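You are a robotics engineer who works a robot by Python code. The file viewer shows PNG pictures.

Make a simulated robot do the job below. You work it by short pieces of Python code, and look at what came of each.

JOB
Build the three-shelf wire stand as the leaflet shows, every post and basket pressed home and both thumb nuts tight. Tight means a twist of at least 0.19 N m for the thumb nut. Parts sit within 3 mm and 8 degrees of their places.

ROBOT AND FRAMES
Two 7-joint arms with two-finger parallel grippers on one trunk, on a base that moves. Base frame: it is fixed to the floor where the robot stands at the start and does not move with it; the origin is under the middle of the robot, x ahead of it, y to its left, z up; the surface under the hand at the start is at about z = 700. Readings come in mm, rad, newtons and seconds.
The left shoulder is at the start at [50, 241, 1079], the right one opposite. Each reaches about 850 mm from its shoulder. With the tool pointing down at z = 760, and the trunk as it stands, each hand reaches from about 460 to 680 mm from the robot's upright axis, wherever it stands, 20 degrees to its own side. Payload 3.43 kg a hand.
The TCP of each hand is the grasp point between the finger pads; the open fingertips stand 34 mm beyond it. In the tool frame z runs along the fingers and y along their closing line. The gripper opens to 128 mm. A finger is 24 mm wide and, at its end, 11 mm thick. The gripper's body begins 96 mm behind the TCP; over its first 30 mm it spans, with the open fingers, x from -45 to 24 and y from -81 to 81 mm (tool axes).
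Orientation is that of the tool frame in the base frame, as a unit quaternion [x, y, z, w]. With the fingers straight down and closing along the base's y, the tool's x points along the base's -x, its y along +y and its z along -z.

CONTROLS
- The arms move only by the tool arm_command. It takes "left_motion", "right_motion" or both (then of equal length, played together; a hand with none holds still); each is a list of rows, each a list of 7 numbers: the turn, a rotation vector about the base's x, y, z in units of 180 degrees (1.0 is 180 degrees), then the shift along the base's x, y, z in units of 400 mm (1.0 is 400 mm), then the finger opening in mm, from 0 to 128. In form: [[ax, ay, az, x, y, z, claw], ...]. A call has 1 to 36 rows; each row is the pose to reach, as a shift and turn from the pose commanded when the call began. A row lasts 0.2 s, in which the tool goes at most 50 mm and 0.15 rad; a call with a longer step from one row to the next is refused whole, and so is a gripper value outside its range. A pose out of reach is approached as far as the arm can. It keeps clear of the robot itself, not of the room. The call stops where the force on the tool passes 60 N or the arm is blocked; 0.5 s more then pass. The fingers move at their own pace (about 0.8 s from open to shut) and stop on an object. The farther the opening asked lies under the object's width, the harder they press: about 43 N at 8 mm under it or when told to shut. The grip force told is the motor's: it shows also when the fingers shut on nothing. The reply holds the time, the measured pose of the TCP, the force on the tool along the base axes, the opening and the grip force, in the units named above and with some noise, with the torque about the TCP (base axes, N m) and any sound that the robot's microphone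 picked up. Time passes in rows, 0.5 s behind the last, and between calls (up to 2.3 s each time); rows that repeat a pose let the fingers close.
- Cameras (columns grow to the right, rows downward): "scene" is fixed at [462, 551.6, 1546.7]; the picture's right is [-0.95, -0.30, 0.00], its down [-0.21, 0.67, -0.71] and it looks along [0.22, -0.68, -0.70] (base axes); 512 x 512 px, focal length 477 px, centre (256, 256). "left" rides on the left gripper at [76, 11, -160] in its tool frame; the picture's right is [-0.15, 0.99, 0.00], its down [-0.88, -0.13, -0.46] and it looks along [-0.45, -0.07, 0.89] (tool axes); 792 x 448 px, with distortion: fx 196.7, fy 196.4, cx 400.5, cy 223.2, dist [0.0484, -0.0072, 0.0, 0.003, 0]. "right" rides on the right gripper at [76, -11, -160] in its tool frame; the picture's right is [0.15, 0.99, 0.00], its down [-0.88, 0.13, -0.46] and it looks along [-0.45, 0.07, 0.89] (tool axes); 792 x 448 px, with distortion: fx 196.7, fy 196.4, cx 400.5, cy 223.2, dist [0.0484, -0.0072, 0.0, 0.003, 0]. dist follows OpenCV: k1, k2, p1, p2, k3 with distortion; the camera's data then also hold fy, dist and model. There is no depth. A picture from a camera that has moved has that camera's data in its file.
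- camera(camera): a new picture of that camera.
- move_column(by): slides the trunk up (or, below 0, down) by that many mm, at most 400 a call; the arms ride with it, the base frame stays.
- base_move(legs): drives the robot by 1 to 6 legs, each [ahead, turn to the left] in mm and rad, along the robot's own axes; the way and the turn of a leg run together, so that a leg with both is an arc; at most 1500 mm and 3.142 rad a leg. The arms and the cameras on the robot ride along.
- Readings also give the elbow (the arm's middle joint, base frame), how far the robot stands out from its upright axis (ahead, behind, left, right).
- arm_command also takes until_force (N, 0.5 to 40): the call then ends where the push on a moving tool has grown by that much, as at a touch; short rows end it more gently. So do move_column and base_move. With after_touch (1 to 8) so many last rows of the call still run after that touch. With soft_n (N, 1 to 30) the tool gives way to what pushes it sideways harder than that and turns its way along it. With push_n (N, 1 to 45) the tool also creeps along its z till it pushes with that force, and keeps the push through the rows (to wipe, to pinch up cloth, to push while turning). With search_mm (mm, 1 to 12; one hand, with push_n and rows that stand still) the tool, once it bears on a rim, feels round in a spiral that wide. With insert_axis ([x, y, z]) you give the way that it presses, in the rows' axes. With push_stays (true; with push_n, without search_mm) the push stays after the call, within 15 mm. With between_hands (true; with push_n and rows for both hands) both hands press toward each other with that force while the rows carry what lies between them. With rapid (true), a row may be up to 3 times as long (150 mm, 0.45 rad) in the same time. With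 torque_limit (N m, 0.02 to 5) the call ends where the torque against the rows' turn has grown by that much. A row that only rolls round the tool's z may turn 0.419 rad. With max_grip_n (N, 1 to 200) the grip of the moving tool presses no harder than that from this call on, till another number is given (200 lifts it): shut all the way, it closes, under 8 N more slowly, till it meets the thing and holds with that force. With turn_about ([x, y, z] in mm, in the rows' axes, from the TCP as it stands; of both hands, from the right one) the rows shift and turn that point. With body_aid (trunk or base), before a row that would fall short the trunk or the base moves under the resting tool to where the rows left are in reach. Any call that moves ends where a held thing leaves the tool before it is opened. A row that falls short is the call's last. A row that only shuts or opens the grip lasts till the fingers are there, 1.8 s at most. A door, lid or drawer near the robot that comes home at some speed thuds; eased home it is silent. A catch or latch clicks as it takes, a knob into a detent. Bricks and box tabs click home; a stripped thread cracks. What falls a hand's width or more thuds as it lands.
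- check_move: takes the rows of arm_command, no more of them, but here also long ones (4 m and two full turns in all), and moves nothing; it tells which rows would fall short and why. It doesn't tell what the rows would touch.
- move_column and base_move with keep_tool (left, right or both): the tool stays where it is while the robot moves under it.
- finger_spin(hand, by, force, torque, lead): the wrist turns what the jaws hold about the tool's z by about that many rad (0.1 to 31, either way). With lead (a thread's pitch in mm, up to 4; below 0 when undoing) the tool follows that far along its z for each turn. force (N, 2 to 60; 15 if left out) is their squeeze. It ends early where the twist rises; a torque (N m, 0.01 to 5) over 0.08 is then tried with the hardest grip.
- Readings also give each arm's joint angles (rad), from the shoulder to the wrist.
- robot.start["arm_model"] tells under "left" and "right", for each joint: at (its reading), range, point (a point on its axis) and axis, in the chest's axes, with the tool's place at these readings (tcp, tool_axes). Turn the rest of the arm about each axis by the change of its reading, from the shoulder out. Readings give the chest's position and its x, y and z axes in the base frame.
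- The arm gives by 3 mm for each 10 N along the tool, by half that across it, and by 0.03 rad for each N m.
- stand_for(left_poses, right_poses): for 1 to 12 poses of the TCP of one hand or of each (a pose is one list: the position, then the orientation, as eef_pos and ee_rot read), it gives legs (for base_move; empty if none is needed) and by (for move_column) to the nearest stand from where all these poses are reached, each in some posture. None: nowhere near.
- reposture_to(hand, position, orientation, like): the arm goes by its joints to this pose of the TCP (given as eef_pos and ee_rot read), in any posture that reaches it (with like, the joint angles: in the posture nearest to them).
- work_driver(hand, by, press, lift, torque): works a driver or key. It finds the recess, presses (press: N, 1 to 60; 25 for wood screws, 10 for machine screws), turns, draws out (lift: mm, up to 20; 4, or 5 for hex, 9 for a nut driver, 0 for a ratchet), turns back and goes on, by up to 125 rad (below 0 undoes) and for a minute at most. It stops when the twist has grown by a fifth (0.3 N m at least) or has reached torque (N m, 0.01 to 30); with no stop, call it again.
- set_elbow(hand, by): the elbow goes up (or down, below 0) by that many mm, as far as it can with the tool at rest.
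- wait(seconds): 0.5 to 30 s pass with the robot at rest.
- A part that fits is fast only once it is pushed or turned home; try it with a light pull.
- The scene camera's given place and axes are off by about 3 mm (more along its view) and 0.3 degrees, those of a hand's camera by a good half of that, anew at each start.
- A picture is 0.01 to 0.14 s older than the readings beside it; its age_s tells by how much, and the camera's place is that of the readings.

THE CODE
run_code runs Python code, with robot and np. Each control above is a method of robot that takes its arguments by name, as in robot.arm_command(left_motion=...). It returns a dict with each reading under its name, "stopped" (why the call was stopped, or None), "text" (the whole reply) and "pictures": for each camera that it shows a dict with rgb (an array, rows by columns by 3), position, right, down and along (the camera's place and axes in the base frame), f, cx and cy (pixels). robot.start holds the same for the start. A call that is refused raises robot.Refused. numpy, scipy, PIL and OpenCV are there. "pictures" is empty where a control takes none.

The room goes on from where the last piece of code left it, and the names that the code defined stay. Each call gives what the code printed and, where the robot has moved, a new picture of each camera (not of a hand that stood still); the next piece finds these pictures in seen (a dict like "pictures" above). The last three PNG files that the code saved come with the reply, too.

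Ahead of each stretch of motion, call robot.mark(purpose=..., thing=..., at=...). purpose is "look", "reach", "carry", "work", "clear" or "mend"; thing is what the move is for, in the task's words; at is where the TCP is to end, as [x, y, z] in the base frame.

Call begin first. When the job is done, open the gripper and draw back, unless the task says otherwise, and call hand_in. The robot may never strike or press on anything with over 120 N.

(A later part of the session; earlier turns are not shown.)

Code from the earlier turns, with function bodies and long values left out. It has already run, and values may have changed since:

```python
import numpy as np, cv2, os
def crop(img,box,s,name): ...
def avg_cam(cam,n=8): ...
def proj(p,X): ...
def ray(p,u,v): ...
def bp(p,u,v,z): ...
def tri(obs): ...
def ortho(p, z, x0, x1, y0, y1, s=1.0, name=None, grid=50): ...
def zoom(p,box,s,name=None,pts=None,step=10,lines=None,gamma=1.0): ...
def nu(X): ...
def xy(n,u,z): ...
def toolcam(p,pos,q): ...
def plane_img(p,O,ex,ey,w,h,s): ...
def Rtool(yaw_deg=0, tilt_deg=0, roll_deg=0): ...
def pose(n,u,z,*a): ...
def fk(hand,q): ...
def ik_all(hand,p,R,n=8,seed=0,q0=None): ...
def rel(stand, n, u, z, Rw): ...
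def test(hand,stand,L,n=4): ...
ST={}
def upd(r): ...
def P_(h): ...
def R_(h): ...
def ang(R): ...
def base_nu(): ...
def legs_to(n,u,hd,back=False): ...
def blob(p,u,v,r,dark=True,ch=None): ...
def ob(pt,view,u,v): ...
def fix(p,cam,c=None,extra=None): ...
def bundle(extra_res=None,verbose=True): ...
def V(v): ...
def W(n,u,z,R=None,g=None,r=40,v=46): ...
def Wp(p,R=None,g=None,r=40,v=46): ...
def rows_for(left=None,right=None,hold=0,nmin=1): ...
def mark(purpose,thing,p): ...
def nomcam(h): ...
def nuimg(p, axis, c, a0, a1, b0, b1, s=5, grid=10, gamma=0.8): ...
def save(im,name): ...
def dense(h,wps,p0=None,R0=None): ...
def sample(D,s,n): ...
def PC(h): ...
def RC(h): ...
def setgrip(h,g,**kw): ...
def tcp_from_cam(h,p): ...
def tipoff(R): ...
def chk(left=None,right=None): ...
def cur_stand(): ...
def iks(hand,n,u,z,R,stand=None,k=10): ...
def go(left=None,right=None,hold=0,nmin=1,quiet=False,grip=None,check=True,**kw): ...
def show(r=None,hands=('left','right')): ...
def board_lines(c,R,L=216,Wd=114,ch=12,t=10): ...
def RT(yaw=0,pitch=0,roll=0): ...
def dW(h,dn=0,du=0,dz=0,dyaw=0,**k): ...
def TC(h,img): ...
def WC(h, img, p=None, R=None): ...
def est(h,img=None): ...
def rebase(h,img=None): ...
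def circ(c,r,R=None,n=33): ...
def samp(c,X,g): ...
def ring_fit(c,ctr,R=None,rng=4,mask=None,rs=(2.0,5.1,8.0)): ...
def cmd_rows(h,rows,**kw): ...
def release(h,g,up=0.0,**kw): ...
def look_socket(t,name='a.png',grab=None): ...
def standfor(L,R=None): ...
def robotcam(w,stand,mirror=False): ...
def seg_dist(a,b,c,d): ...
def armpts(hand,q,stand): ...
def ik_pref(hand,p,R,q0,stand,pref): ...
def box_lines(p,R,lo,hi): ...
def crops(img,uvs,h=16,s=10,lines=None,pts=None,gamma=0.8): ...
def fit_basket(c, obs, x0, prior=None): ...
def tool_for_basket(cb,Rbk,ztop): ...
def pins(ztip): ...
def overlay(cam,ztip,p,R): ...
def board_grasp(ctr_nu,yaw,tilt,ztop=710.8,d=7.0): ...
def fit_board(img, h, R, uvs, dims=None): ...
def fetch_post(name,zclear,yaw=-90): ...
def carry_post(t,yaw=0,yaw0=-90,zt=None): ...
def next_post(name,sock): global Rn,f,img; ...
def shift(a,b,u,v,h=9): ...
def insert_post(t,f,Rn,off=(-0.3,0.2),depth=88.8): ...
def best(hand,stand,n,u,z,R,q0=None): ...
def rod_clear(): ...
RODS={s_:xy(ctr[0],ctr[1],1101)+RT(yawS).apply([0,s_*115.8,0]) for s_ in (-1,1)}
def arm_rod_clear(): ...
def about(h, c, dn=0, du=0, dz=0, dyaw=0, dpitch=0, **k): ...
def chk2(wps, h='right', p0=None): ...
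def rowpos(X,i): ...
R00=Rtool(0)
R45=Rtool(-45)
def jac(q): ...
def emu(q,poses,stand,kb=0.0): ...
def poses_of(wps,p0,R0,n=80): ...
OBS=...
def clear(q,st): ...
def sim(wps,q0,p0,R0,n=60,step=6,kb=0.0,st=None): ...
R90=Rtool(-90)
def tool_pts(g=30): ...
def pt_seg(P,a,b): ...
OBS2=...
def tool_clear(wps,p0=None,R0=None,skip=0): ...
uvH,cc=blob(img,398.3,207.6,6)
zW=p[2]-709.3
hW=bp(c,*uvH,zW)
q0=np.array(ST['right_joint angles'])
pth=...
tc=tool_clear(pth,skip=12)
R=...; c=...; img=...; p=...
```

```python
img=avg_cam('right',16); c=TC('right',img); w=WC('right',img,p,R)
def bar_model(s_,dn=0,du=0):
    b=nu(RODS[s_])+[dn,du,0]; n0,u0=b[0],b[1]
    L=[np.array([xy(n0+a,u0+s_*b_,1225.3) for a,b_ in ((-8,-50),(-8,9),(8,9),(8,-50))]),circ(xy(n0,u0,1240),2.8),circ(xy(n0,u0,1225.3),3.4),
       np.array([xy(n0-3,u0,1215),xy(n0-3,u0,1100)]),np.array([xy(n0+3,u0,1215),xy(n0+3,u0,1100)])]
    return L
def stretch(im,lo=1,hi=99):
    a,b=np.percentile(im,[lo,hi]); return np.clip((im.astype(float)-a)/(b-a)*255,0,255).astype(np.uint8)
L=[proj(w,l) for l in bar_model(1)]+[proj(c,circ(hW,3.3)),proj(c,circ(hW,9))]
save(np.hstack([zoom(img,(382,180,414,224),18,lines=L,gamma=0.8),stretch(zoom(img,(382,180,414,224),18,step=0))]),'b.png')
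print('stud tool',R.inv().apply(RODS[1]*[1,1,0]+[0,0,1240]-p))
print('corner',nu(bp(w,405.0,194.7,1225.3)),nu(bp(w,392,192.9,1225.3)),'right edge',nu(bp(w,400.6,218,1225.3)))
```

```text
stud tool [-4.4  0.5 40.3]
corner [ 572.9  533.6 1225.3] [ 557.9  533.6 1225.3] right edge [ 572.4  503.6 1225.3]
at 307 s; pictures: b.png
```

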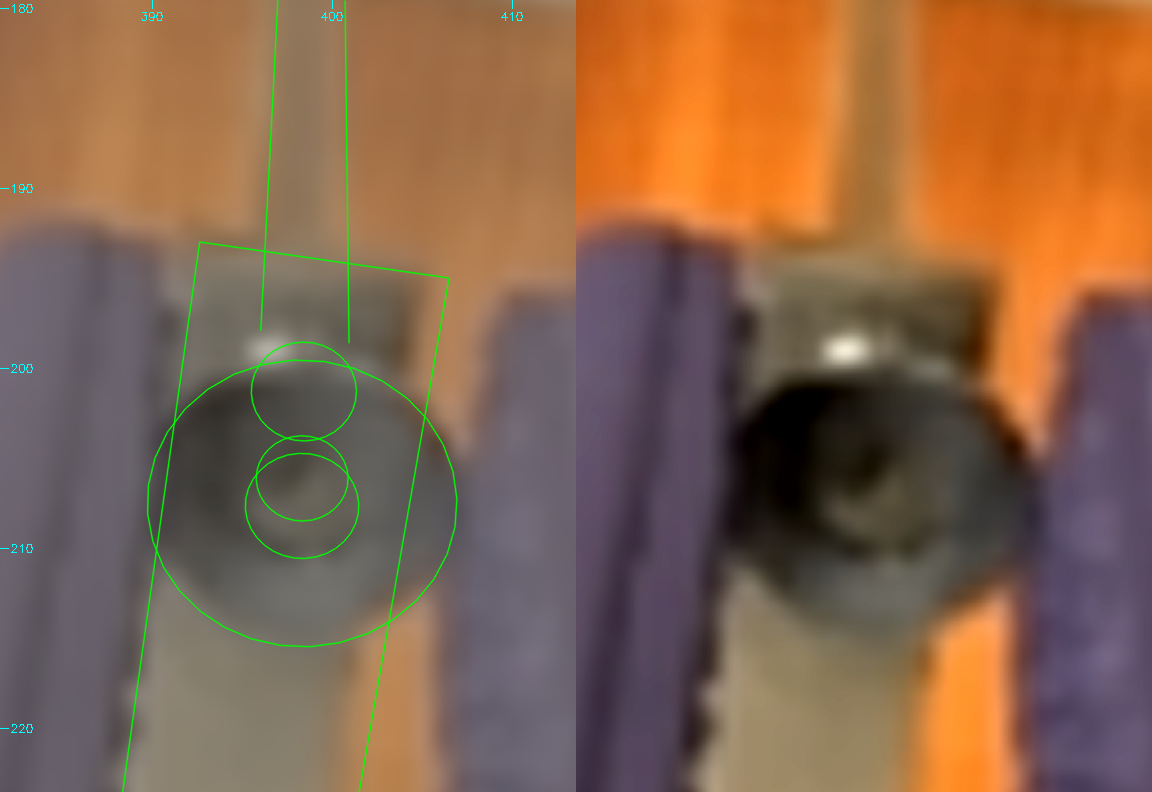

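```python
print(bp(c,396.9,204.9,40.3))
r=go(right=[dW('right',-1.3,-1.9,-6,0,r=0,v=5)],nmin=2)
img=avg_cam('right',16); c=TC('right',img); p,R=est('right',img); print(nu(p),ang(R)); w=WC('right',img,p,R)
def ov(s_,hT,rr=(3.3,9)):
    zt=p[2]-1240; zb=p[2]-1225.3
    ax=R.inv().apply([0,0,-1.]); P0=p+R.apply(hT); n0,u0,_=nu(P0); b=nu(RODS[s_])
    L=[proj(w,l) for l in bar_model(s_,n0-b[0],u0-b[1])]+[proj(c,circ(hT,r_)) for r_ in rr]
    return np.hstack([zoom(img,(382,180,414,224),18,lines=L,gamma=0.8),stretch(zoom(img,(382,180,414,224),18,step=0))])
save(ov(1,hW),'b.png')
```

```text
[-3.2 -1.2 40.3]
right nu [ 565.2  526.6 1274.7] ang [-89.78   0.16   0.03] F [-0.2  0.  -0.2] T [-0.07 -0.01 -0.03] w 17.1 gf 12.4 
    q [ 2.16  0.26 -1.8   0.74 -1.12  1.94  0.15] elbow [ 594.  252. 1390.] t 308.1 chest z 1227.3
[ 564.9  526.5 1274.6] [-89.8   0.3   0. ]
at 308 s; pictures: scene, right, b.png
```

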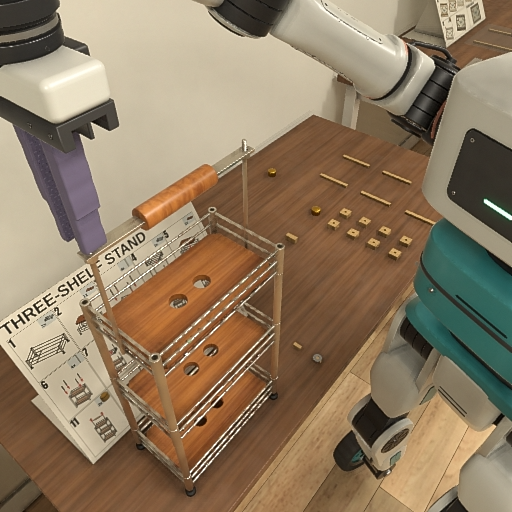

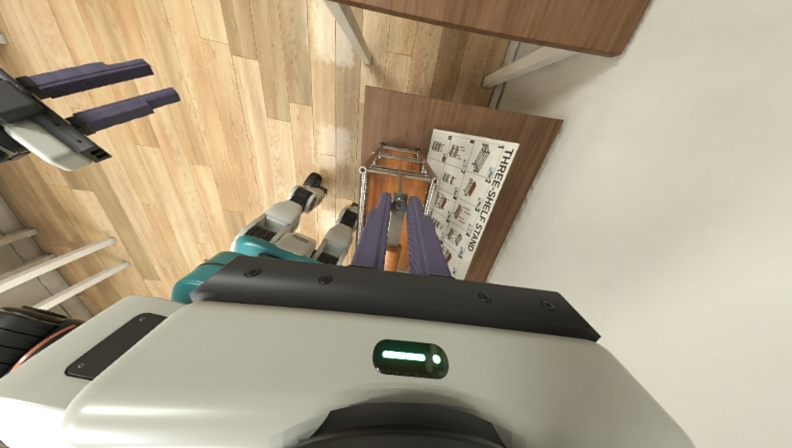

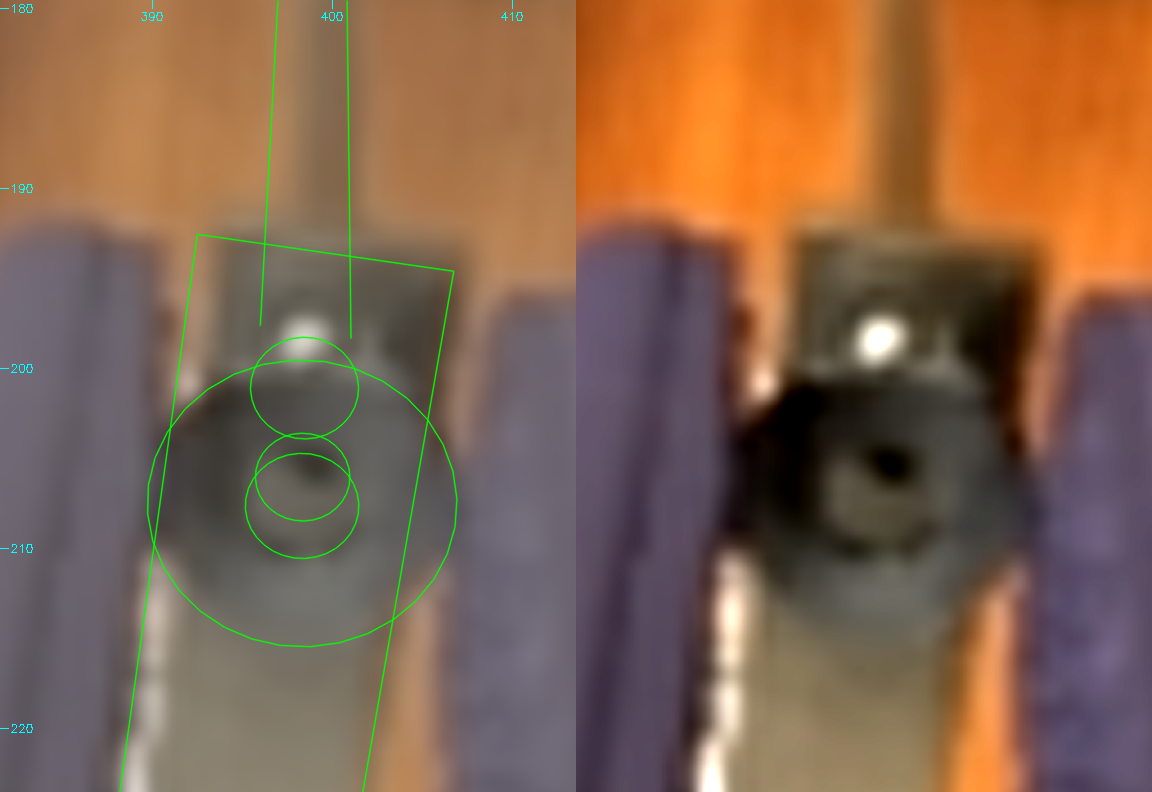

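```python
r=go(right=[dW('right',0.8,1.0,-1.0,0,r=0.3,v=1.2),dW('right',0.8,1.0,-14,0,r=0,v=3)],until_force=2)
img=avg_cam('right',16); c=TC('right',img); p,R=est('right',img); print(nu(p),ang(R)); w=WC('right',img,p,R)
save(ov(1,hW),'b.png')
```

```text
STOPPED: stopped in row 6 (right hand): the force on the tool changed by as much as was asked; the commanded pose now lies on the row's line, as far along as the tool got
  > stopped in row 6 (right hand): the force on the tool changed by as much as was asked; the commanded pose now lies on the row's line, as far along as the tool got
right nu [ 567.3  525.  1269.5] ang [-89.78   0.19  -0.13] F [-0.1 -0.4  0.3] T [0.01 0.   0.02] w 17.1 gf 12.1 
    q [ 2.16  0.27 -1.8   0.77 -1.12  1.93  0.16] elbow [ 593.  250. 1392.] t 309.7 chest z 1227.2
[ 566.   525.4 1269.1] [-89.8   0.3  -0. ]
at 310 s; pictures: scene, right, b.png
```

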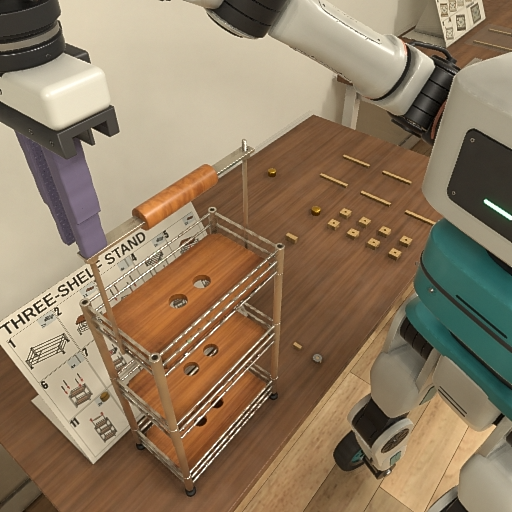

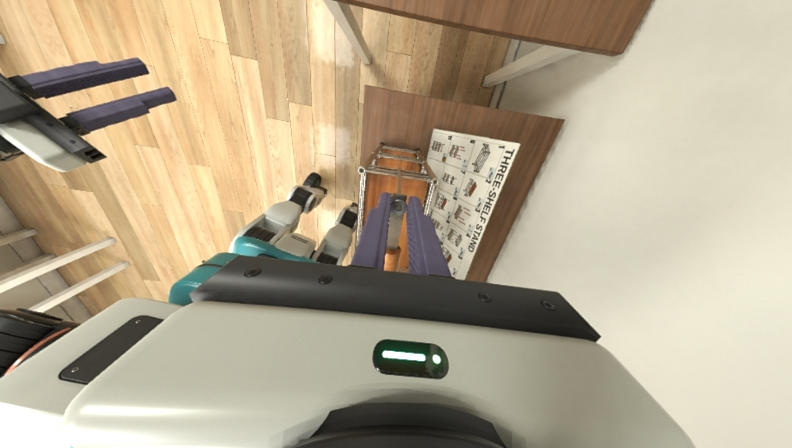

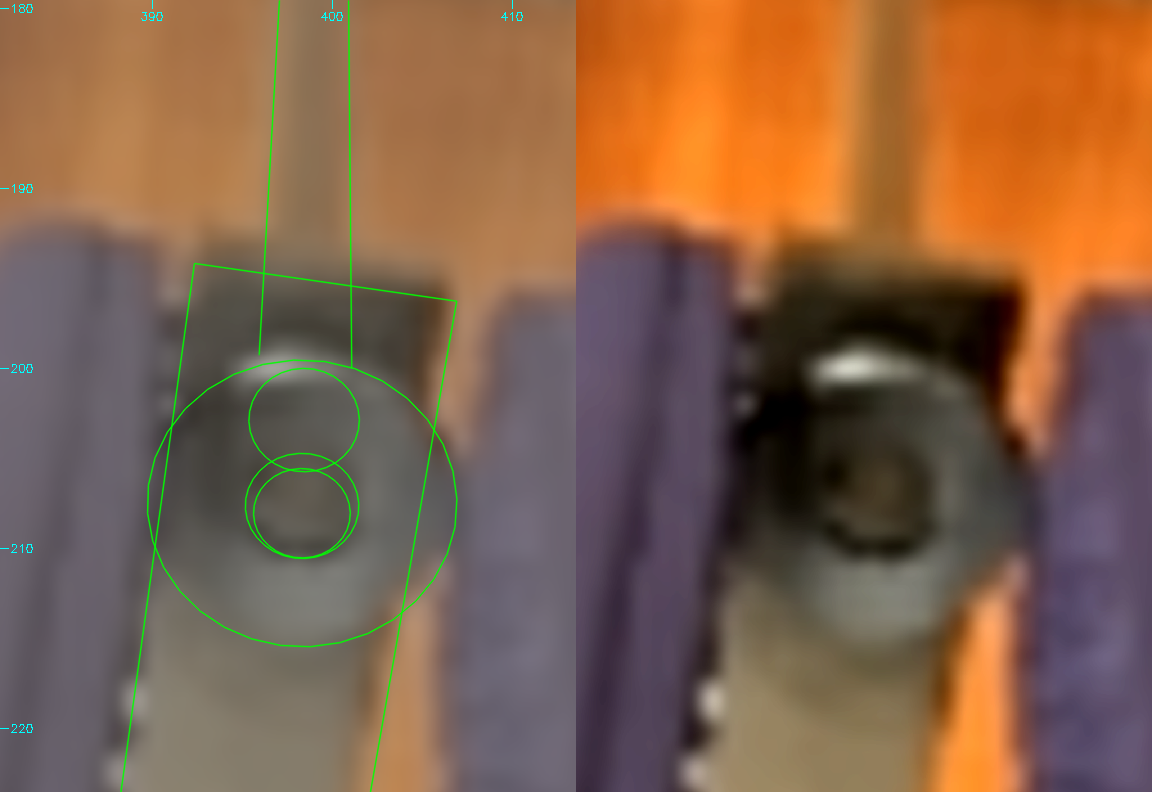

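```python
r=go(right=[dW('right',0,1.4,0.3,0,r=0.3,v=1.0),dW('right',0,1.8,-9,0,r=0,v=3)],until_force=3)
img=avg_cam('right',16); c=TC('right',img); p,R=est('right',img); print(nu(p),ang(R)); w=WC('right',img,p,R)
save(ov(1,hW),'b.png')
```

```text
right nu [ 567.5  526.9 1261.5] ang [-89.78   0.25  -0.04] F [ 1.4 -1.7  0.5] T [-0.06 -0.   -0.03] w 17.1 gf 12.1 
    q [ 2.15  0.28 -1.8   0.79 -1.12  1.92  0.17] elbow [ 596.  250. 1390.] t 311.2 chest z 1227.2
[ 567.2  527.8 1260.8] [-89.8   0.3   0. ]
at 311 s; pictures: scene, right, b.png
```

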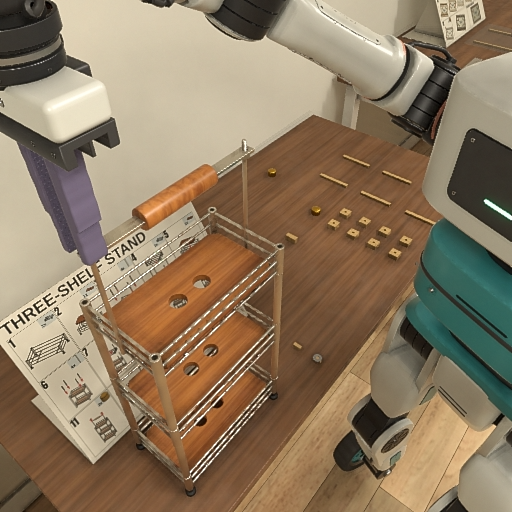

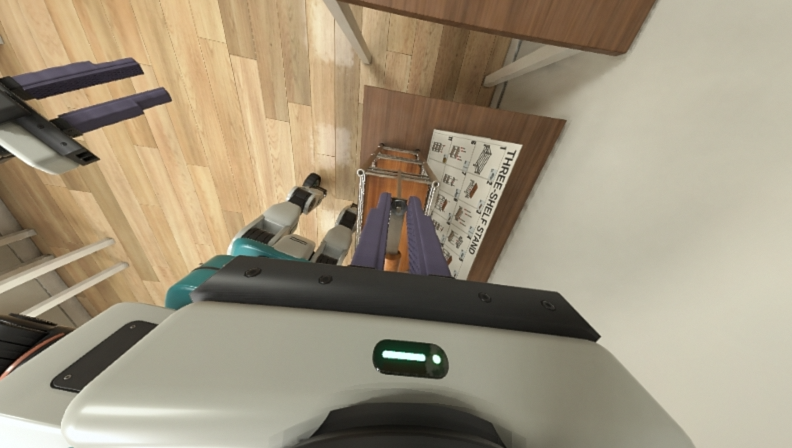

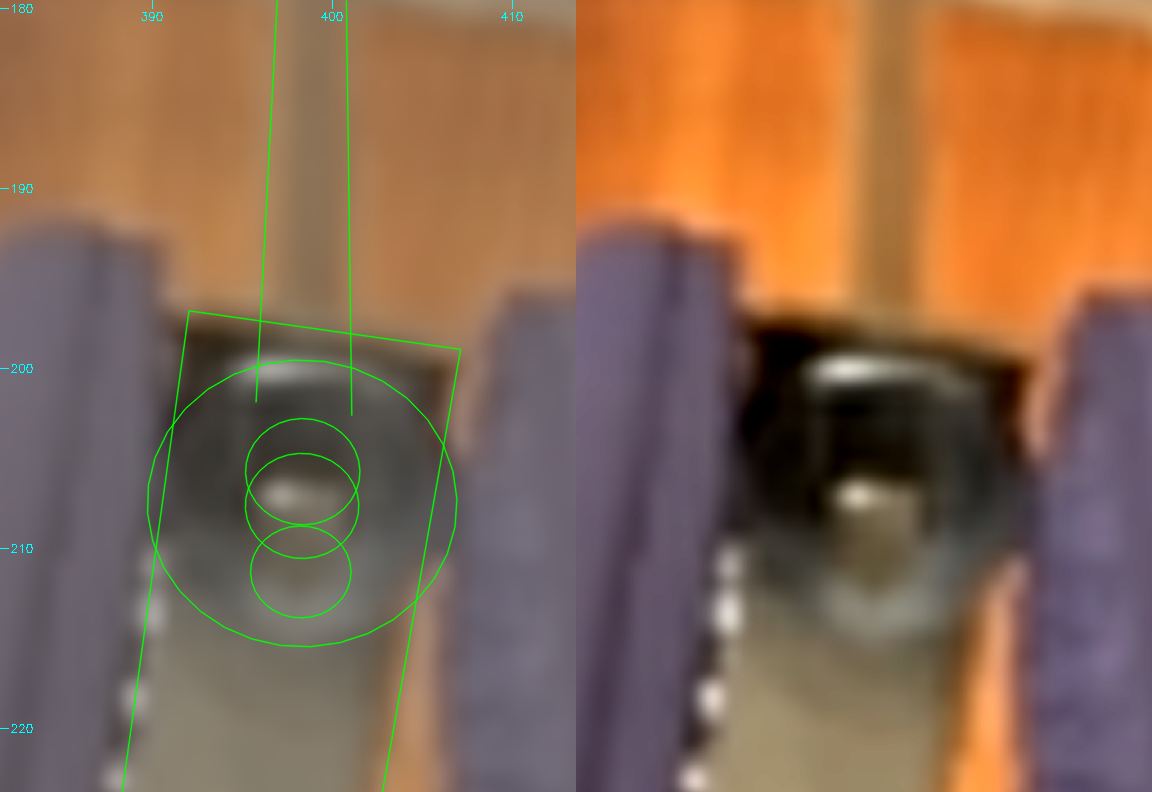

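```python
mark('clear','washer',PC('right')+[0,0,30])
r=setgrip('right',30)
img=avg_cam('right',8); save(stretch(zoom(img,(378,180,420,224),16,step=0)),'a.png')
rebase('right',img)
q0=np.array(ST['right_joint angles'])
pth=[dW('right',0,0,30,0,g=30,r=15),W(690,490,1298,R90,32,r=70),W(758,335,1120,R90,32,r=90),W(705,135,930,Rtool(-48),32,r=90),W(481.9,174.8,800,R00,32,r=35),W(481.9,174.8,738.5,R00,32,r=0,v=25)]
sim(pth,q0,PC('right'),RC('right'),step=10); tc=tool_clear(pth); print(tc); ok=chk(right=pth)
```

```text
right nu [ 565.6  528.2 1259.1] ang [-89.78   0.25  -0.04] F [-0.7  0.2  0.3] T [0.01 0.01 0.  ] w 30.4 gf 0.0 
    q [ 2.14  0.28 -1.8   0.79 -1.12  1.92  0.17] elbow [ 599.  251. 1387.] t 312.1 chest z 1227.2
   [ 565.  529. 1265.] [ 2.15  0.26 -1.8   0.77 -1.12  1.93  0.17] 0.0 [ 594.  252. 1390.] (141, 153)
   [ 698.  465. 1268.] [ 2.21  0.55 -1.88  0.85 -1.19  1.95 -0.06] 0.0 [ 662.  192. 1385.] (179, 197)
   [ 745.  353. 1142.] [ 2.21  1.11 -1.96  1.55 -1.3   1.77  0.04] 0.0 [ 745.   59. 1313.] (245, 214)
   [ 730.  228. 1019.] [ 2.16  1.63 -2.05  2.07 -1.54  1.69 -0.28] 0.0 [ 741.  -70. 1220.] (278, 177)
   [659. 146. 906.] [ 1.98  1.95 -2.26  2.41 -1.9   1.48 -0.71] 0.0 [ 695. -150. 1176.] (279, 157)
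   [520. 168. 822.] [ 1.52  1.19 -2.41  2.51 -2.37  1.11 -0.25] 0.0 [ 757.   54. 1205.] (244, 129)
   [482. 175. 738.] [ 1.23  0.86 -2.39  2.28 -2.57  1.03 -0.11] 0.0 [ 728.  137. 1144.] (190, 123)
([(25, 2, [565.0, 529.0, 1262.0]), (22, 1, [609.0, 515.0, 1292.0]), (82, 1, [673.0, 488.0, 1287.0]), (106, 2, [709.0, 446.0, 1248.0]), (98, 11, [728.0, 402.0, 1197.0]), (89, 11, [744.0, 357.0, 1147.0]), (78, 11, [747.0, 309.0, 1096.0]), (58, 5, [738.0, 260.0, 1048.0]), (51, 5, [725.0, 210.0, 1001.0]), (49, 9, [705.0, 166.0, 953.0]), (68, 15, [667.0, 147.0, 912.0]), (59, 5, [614.0, 151.0, 877.0]), (63, 8, [559.0, 161.0, 845.0]), (45, 8, [503.0, 171.0, 812.0]), (40, 8, [482.0, 175.0, 768.0])], np.float64(13.941957299121798))
24 rows: right hand would fall short: row 19, 20 (row 19: joint 4 at its end (1 is at the shoulder); short by 22.0 mm and 0.07 rad; another posture of the arm reaches the last pose; with body_aid the robot looks for a place from which the rows are in reach)
at 312 s; pictures: scene, right, a.png
```

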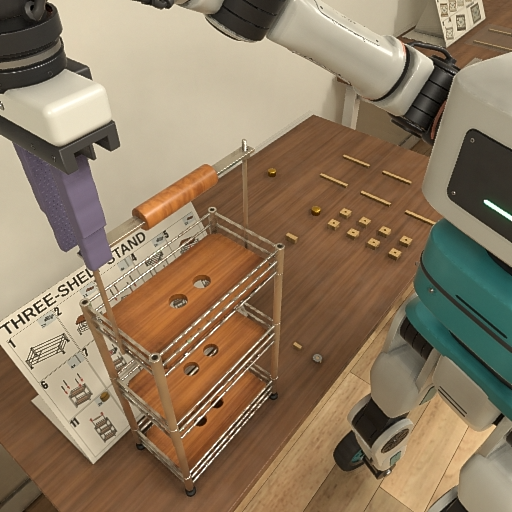

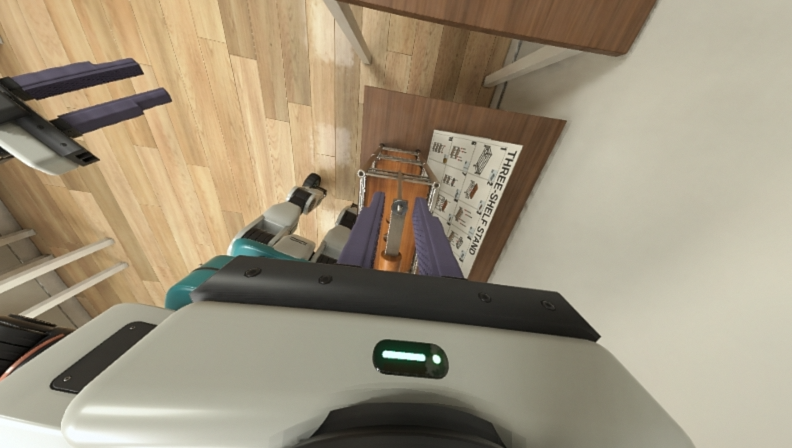

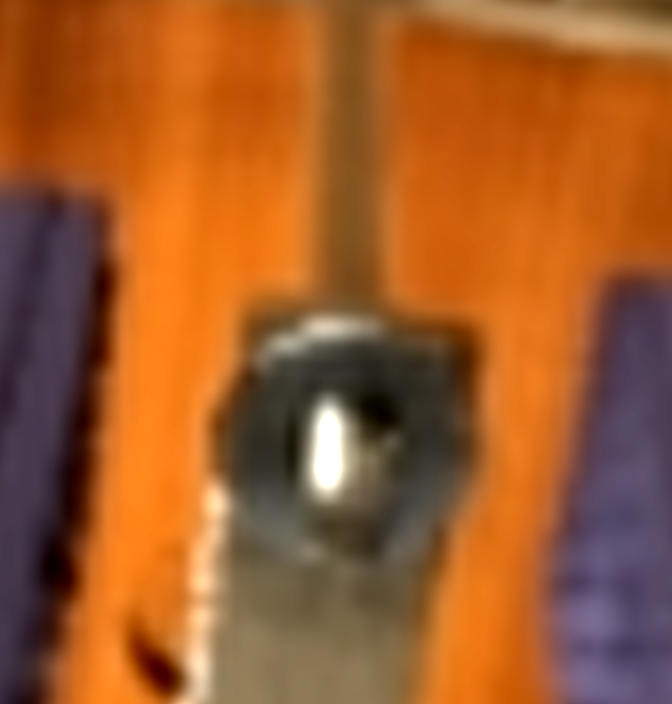

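```python
pth=[dW('right',0,0,40,0,g=30,r=20),W(690,490,1298,R90,32,r=70),W(758,335,1120,R90,32,r=90),W(700,130,890,Rtool(-45),32,r=90),W(481.9,174.8,772,R00,32,r=22),W(481.9,174.8,738.5,R00,32,r=0,v=25)]
qe,pe,Re=sim(pth,q0,PC('right'),RC('right'),step=10); tc=tool_clear(pth); print(tc); ok=chk(right=pth)
if ok:
    mark('reach','washer',xy(481.9,174.8,738.5))
    r=go(right=pth)
    img=avg_cam('right',8); c=TC('right',img); p,R=est('right',img); print(nu(p),ang(R)); w=WC('right',img,p,R)
    save(zoom(img,(375,170,425,220),16,gamma=0.7,lines=[proj(c,circ([0,0,p[2]-709.5],9))]),'b.png')
```

```text
[ 565.  529. 1265.] [ 2.15  0.26 -1.8   0.77 -1.12  1.92  0.17] 0.0 [ 594.  252. 1390.] (141, 153)
   [ 691.  473. 1276.] [ 2.22  0.5  -1.92  0.78 -1.16  1.96 -0.08] 0.0 [ 650.  201. 1392.] (174, 192)
   [ 743.  364. 1154.] [ 2.24  1.06 -2.    1.5  -1.27  1.77  0.04] 0.0 [ 740.   70. 1326.] (241, 217)
   [ 734.  251. 1026.] [ 2.2   1.54 -2.1   2.   -1.51  1.66 -0.21] 0.0 [ 748.  -48. 1235.] (275, 175)
   [688. 150. 899.] [ 2.01  1.94 -2.28  2.31 -1.88  1.46 -0.69] 0.0 [ 696. -148. 1174.] (279, 161)
   [557. 159. 813.] [ 1.65  1.32 -2.56  2.45 -2.35  1.02 -0.31] 0.0 [ 758.   12. 1217.] (260, 143)
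   [482. 175. 738.] [ 1.29  0.82 -2.45  2.28 -2.57  1.   -0.05] 0.0 [ 724.  151. 1151.] (180, 123)
([(25, 2, [565.0, 529.0, 1262.0]), (22, 1, [601.0, 518.0, 1299.0]), (75, 1, [664.0, 494.0, 1293.0]), (104, 2, [705.0, 455.0, 1257.0]), (102, 11, [724.0, 412.0, 1208.0]), (91, 11, [742.0, 368.0, 1159.0]), (80, 11, [748.0, 324.0, 1108.0]), (60, 5, [742.0, 279.0, 1057.0]), (60, 11, [730.0, 234.0, 1007.0]), (37, 9, [717.0, 190.0, 957.0]), (41, 15, [693.0, 154.0, 907.0]), (60, 15, [651.0, 143.0, 866.0]), (64, 5, [596.0, 151.0, 834.0]), (47, 8, [540.0, 163.0, 803.0]), (41, 8, [487.0, 174.0, 770.0])], np.float64(21.035657694045266))
24 rows: every row is in reach
right nu [482.6 173.4 739.8] ang [-0.43 -0.32 -0.18] F [ 0.4 -0.1  0.3] T [-0.02 -0.02 -0.01] w 32.2 gf 0.1 
    q [ 1.08  0.96 -2.19  2.28 -2.55  1.1  -0.24] elbow [ 734.  100. 1126.] t 317.2 chest z 1225.9
[482.2 173.6 739.3] [-0.4 -0.2 -0.1]
at 317 s; pictures: scene, right, b.png
```

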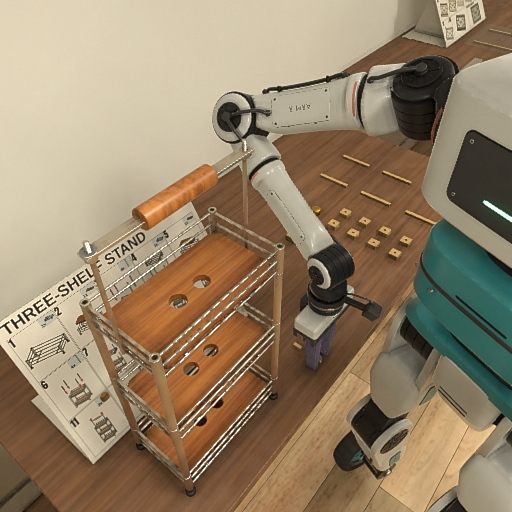

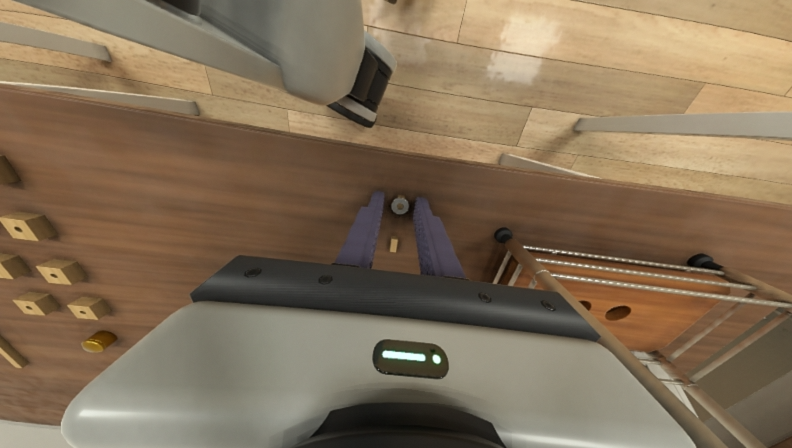

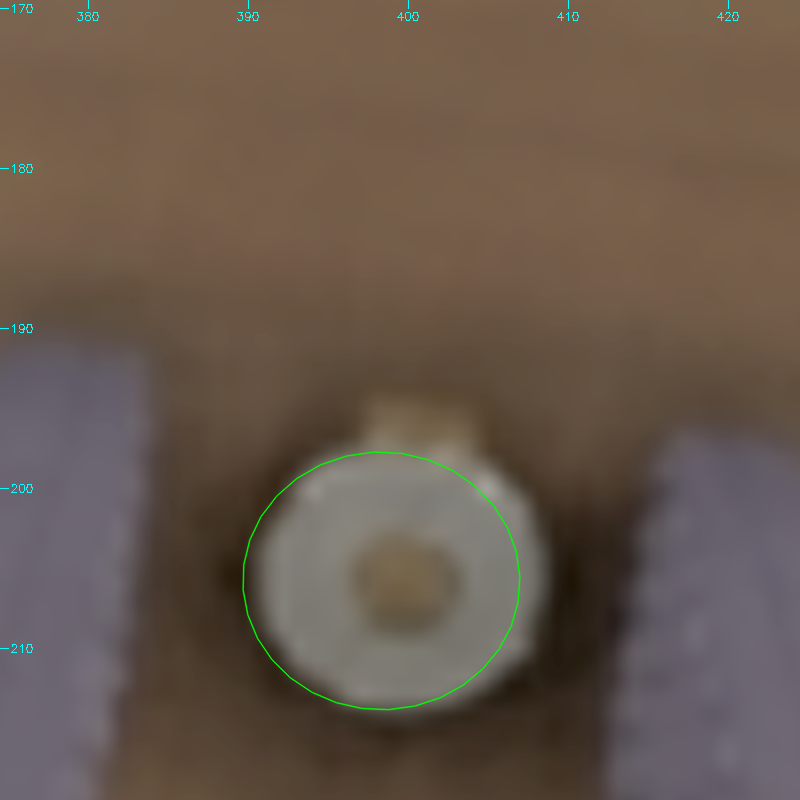

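```python
r=setgrip('right',0,max_grip_n=14)
img=avg_cam('right',12); c=TC('right',img); p,R=est('right',img); print(nu(p),ang(R)); w=WC('right',img,p,R)
uvH,cc=blob(img,398.4,206,6); zW=p[2]-709.3; hW=bp(c,*uvH,zW); print(uvH,hW)
save(zoom(img,(375,180,425,220),16,gamma=0.7,lines=[proj(c,circ(hW,9)),proj(c,circ(hW,3.3))]),'b.png')
q0=np.array(ST['right_joint angles'])
tg=nu(RODS[-1]); tgt=(tg[0]-hW[1],tg[1]-hW[0],1280)
for name,mid in dict(
  a=[W(700,130,890,Rtool(-45),0,r=90),W(750,280,1130,R90,0,r=90),W(690,310,1297,R90,0,r=70)],
  b=[W(700,130,890,Rtool(-45),0,r=90),W(750,330,1130,R90,0,r=90),W(690,350,1297,R90,0,r=70)],
  c=[W(690,130,890,Rtool(-45),0,r=90),W(720,200,1130,R90,0,r=90),W(660,260,1297,R90,0,r=70)]).items():
    pth=[W(481.9,174.8,772,R00,0,r=22)]+mid+[W(*tgt,R90,0,r=0)]
    print(name); chk(right=pth); sim(pth,q0,PC('right'),RC('right'),step=10); print(tool_clear(pth,skip=14)[1])
```

```text
right nu [484.4 173.  739.1] ang [-0.56 -0.34 -0.06] F [ 0.3  0.2 -0.4] T [-0.02 -0.02  0.  ] w 17.1 gf 11.7 
    q [ 1.07  0.97 -2.19  2.28 -2.55  1.1  -0.25] elbow [ 737.   95. 1126.] t 318.8 chest z 1225.9
[483.9 173.2 738.9] [-0.5 -0.3 -0.1]
[398.8 205. ] [ 1.2  0.3 29.6]
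a
21 rows: every row is in reach
   [482. 175. 743.] [ 1.08  0.96 -2.18  2.29 -2.55  1.12 -0.24] 0.0 [ 734.  101. 1125.] (218, 123)
   [582. 154. 826.] [ 1.33  1.53 -2.14  2.45 -2.25  1.1  -0.47] 0.0 [ 748.  -50. 1208.] (276, 145)
   [688. 147. 903.] [ 1.51  1.87 -1.88  2.32 -1.81  1.3  -0.64] 0.0 [ 708. -141. 1224.] (280, 164)
   [ 727.  212. 1021.] [ 1.71  1.68 -1.59  2.12 -1.52  1.68 -0.26] 0.0 [ 736.  -87. 1224.] (279, 181)
   [ 737.  278. 1149.] [ 1.89  1.35 -1.42  1.8  -1.39  2.    0.11] 0.0 [ 757.    7. 1257.] (263, 219)
   [ 681.  305. 1277.] [ 2.61  1.   -2.04  1.57 -1.04  2.    0.21] 0.0 [ 720.   39. 1378.] (258, 268)
   [ 565.  292. 1280.] [ 2.67  0.9  -1.97  1.82 -0.81  1.89  0.56] 0.0 [ 700.   46. 1407.] (259, 253)
39.28088637915003
b
21 rows: every row is in reach
   [482. 175. 744.] [ 1.08  0.96 -2.18  2.29 -2.55  1.12 -0.24] 0.0 [ 734.  101. 1125.] (218, 123)
   [587. 153. 829.] [ 1.34  1.55 -2.13  2.45 -2.23  1.11 -0.48] 0.0 [ 747.  -56. 1210.] (276, 146)
   [694. 154. 910.] [ 1.53  1.85 -1.86  2.3  -1.78  1.33 -0.62] 0.0 [ 711. -136. 1223.] (280, 162)
   [ 728.  242. 1025.] [ 1.72  1.57 -1.61  2.05 -1.52  1.68 -0.21] 0.0 [ 747.  -56. 1228.] (277, 171)
   [ 737.  324. 1149.] [ 1.9   1.21 -1.48  1.66 -1.41  1.95  0.1 ] 0.0 [ 756.   47. 1269.] (248, 212)
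   [ 677.  340. 1280.] [ 2.48  0.92 -1.93  1.46 -1.07  2.    0.2 ] 0.0 [ 714.   73. 1382.] (246, 257)
   [ 565.  292. 1280.] [ 2.61  0.91 -1.89  1.82 -0.83  1.93  0.59] 0.0 [ 706.   54. 1399.] (255, 250)
33.02274145638713
c
20 rows: every row is in reach
   [482. 175. 743.] [ 1.08  0.96 -2.18  2.29 -2.55  1.12 -0.24] 0.0 [ 734.  101. 1125.] (218, 123)
   [573. 155. 824.] [ 1.32  1.49 -2.14  2.46 -2.28  1.11 -0.43] 0.0 [ 751.  -39. 1205.] (274, 144)
   [670. 140. 896.] [ 1.49  1.88 -1.91  2.38 -1.86  1.27 -0.62] 0.0 [ 706. -143. 1225.] (280, 164)
   [ 705.  165. 1011.] [ 1.67  1.85 -1.58  2.28 -1.53  1.66 -0.3 ] 0.0 [ 712. -134. 1219.] (280, 185)
   [ 708.  205. 1142.] [ 0.43  1.64  0.07  2.06 -1.26  1.98  0.15] 0.0 [ 742.  -66. 1254.] (278, 214)
   [ 665.  251. 1265.] [ 0.01  2.21  0.46  1.79 -0.82  1.8   0.11] 0.0 [ 683.  -38. 1418.] (278, 277)
   [ 565.  292. 1280.] [-0.09  2.46  0.62  1.82 -0.61  1.67  0.29] 0.0 [ 638.    4. 1471.] (275, 268)
39.307194590966574
at 319 s; pictures: scene, right, b.png
```

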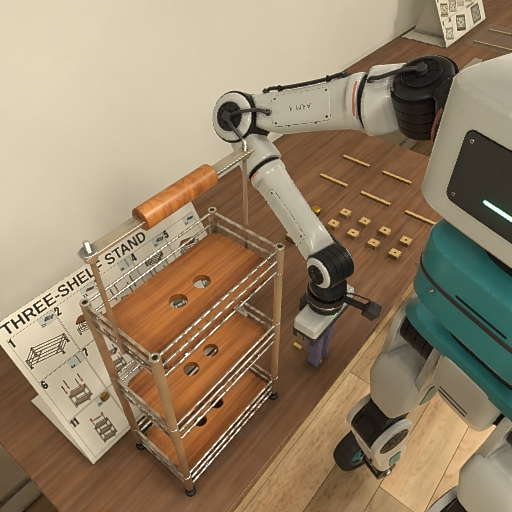

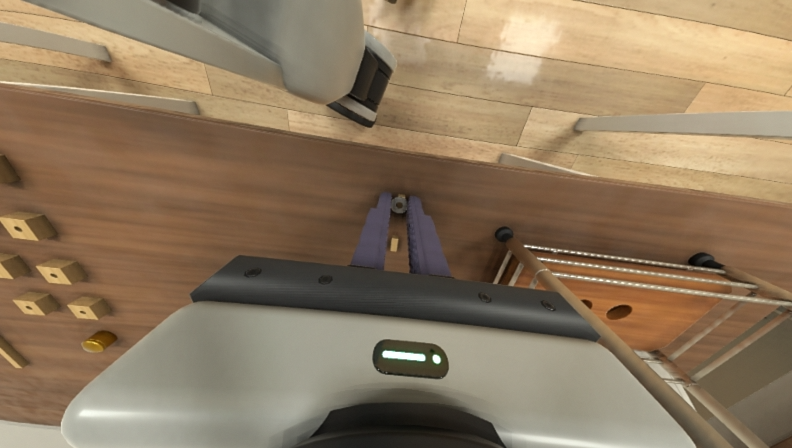

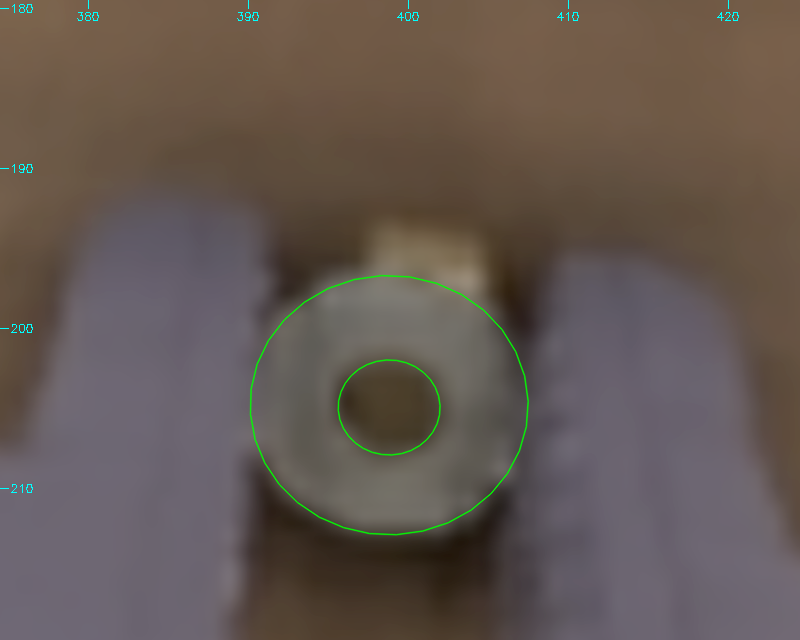

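```python
tgt=(tg[0]-hW[1],tg[1]-hW[0],1277)
pth=[W(482.5,174.3,772,R00,0,r=22),W(690,130,890,Rtool(-45),0,r=90),W(720,200,1130,R90,0,r=90),W(655,262,1300,R90,0,r=70),W(tgt[0],tgt[1],1290,R90,0,r=10),W(*tgt,R90,0,r=0,v=20)]
print(tool_clear(pth,skip=20)[1])
mark('carry','washer',xy(tgt[0],tgt[1],1260))
r=go(right=pth)
img=avg_cam('right',16); c=TC('right',img); p,R=est('right',img); print(nu(p),ang(R)); w=WC('right',img,p,R)
def ov(s_,hT,rr=(3.3,9)):
    P0=p+R.apply(hT); n0,u0,_=nu(P0); b=nu(RODS[s_])
    L=[proj(w,l) for l in bar_model(s_,n0-b[0],u0-b[1])]+[proj(c,circ(hT,r_)) for r_ in rr]
    return np.hstack([zoom(img,(382,176,414,226),18,lines=L,gamma=0.8),stretch(zoom(img,(382,176,414,226),18,step=0))])
save(ov(-1,hW),'b.png')
sc=fix(avg_cam('scene',12),'scene'); save(crops(sc,[(244,140)],h=24,s=16),'a.png')
```

```text
39.42036609088743
right nu [ 566.9  290.3 1279.1] ang [-90.44   0.09  -0.06] F [ 0.  -0.9  0.1] T [-0.02  0.03 -0.01] w 17.0 gf 10.7 
    q [-0.1   2.44  0.63  1.82 -0.62  1.68  0.3 ] elbow [ 642.    4. 1468.] t 324.6 chest z 1227.9
[ 566.4  290.6 1279.4] [-90.4   0.1  -0.1]
at 325 s; pictures: scene, right, b.png, a.png
```

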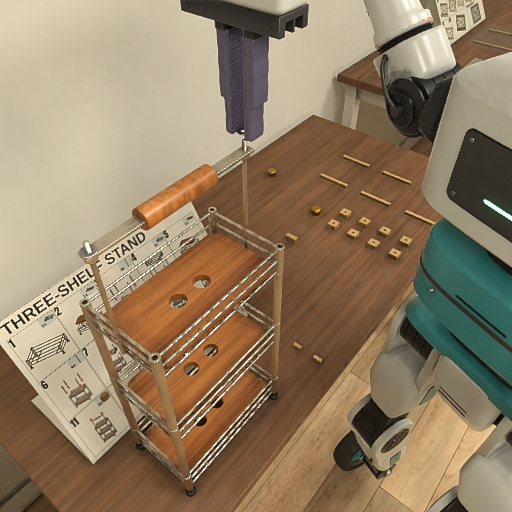

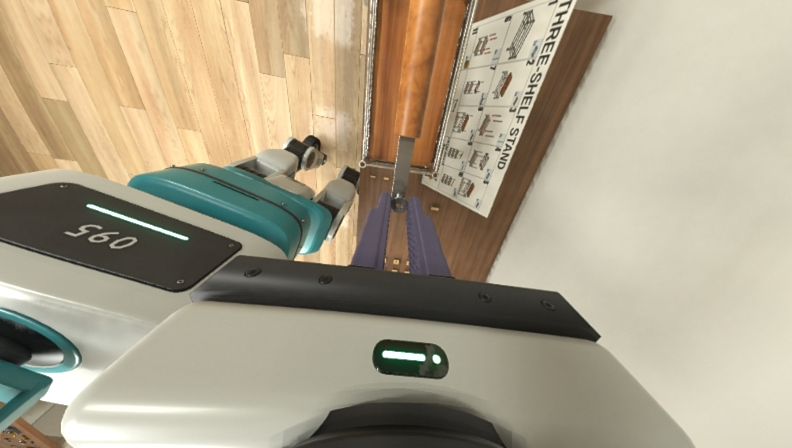

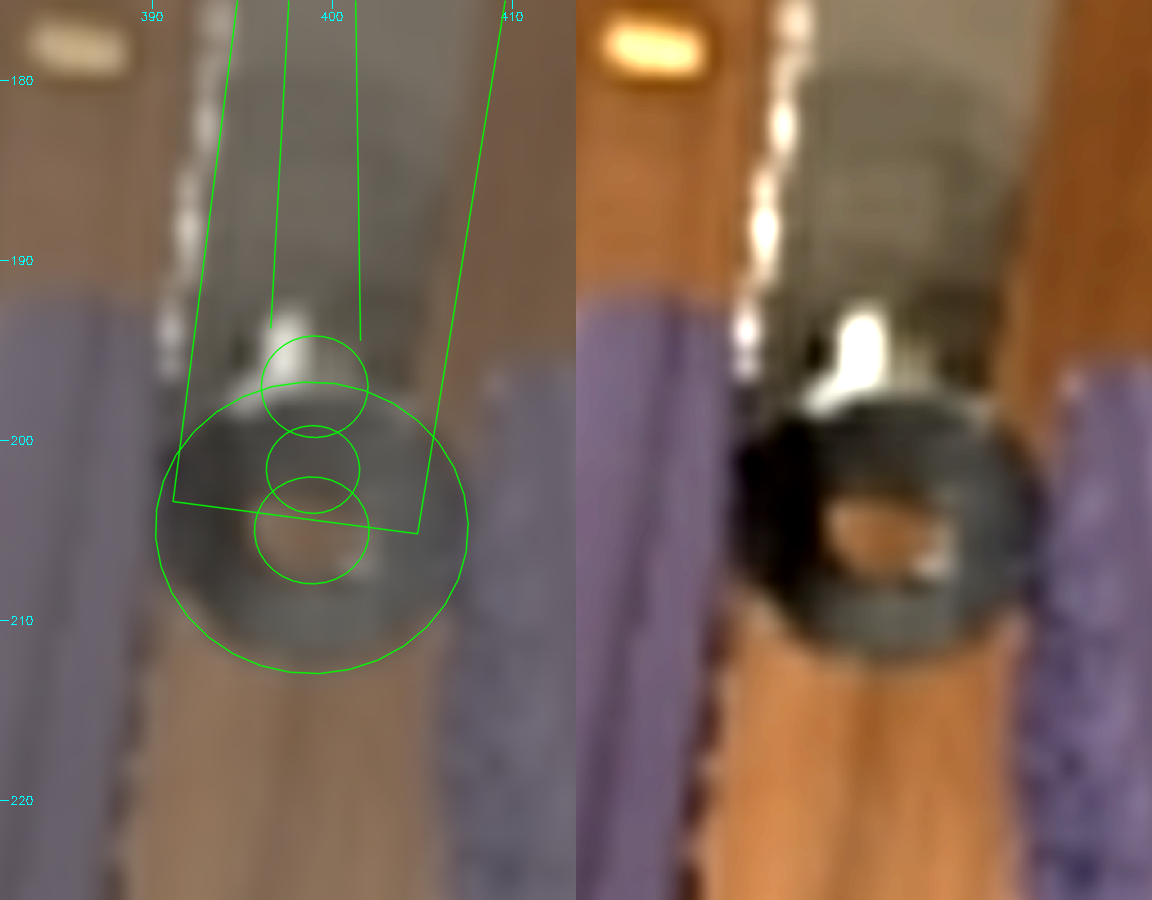

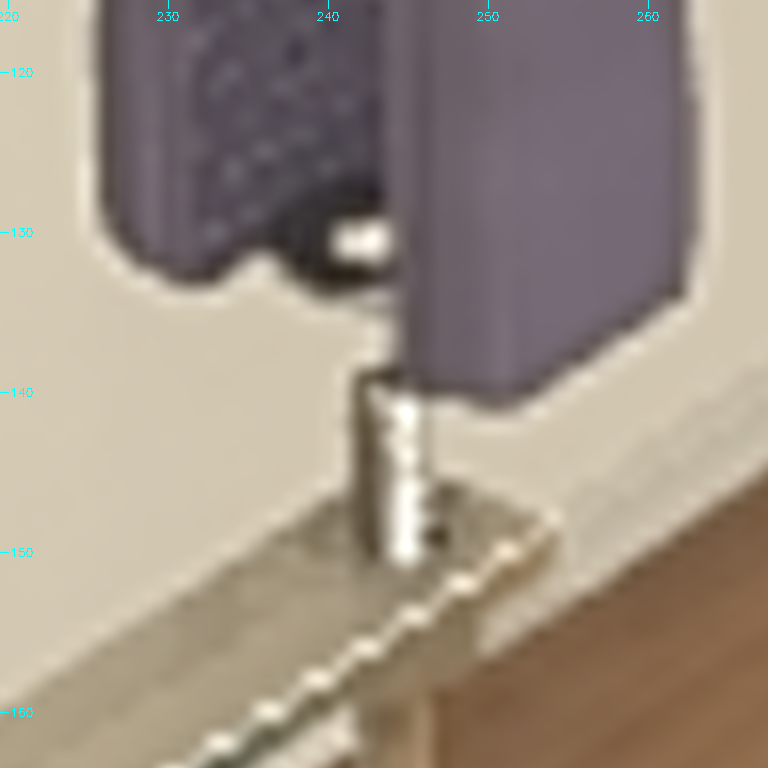

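```python
r=go(right=[dW('right',-1.2,1.6,-6,0,r=0,v=5)],nmin=2)
img=avg_cam('right',16); c=TC('right',img); p,R=est('right',img); print(nu(p),ang(R)); w=WC('right',img,p,R)
save(ov(-1,hW),'b.png')
sc=fix(avg_cam('scene',12),'scene'); b=RODS[-1]; save(crops(sc,[(244,140)],h=16,s=24,lines=[proj(sc,circ([b[0],b[1],p[2]-hW[2]],r_)) for r_ in (3.3,9)]),'a.png')
```

```text
right nu [ 566.4  291.4 1271.9] ang [-90.44  -0.     0.  ] F [-0.  -0.8  0.5] T [-0.03 -0.   -0.02] w 17.0 gf 10.9 
    q [-0.15  2.39  0.7   1.84 -0.66  1.69  0.36] elbow [ 655.   10. 1459.] t 325.6 chest z 1227.6
[ 565.4  291.8 1272.3] [-90.3  -0.    0. ]
at 326 s; pictures: scene, right, b.png, a.png
```

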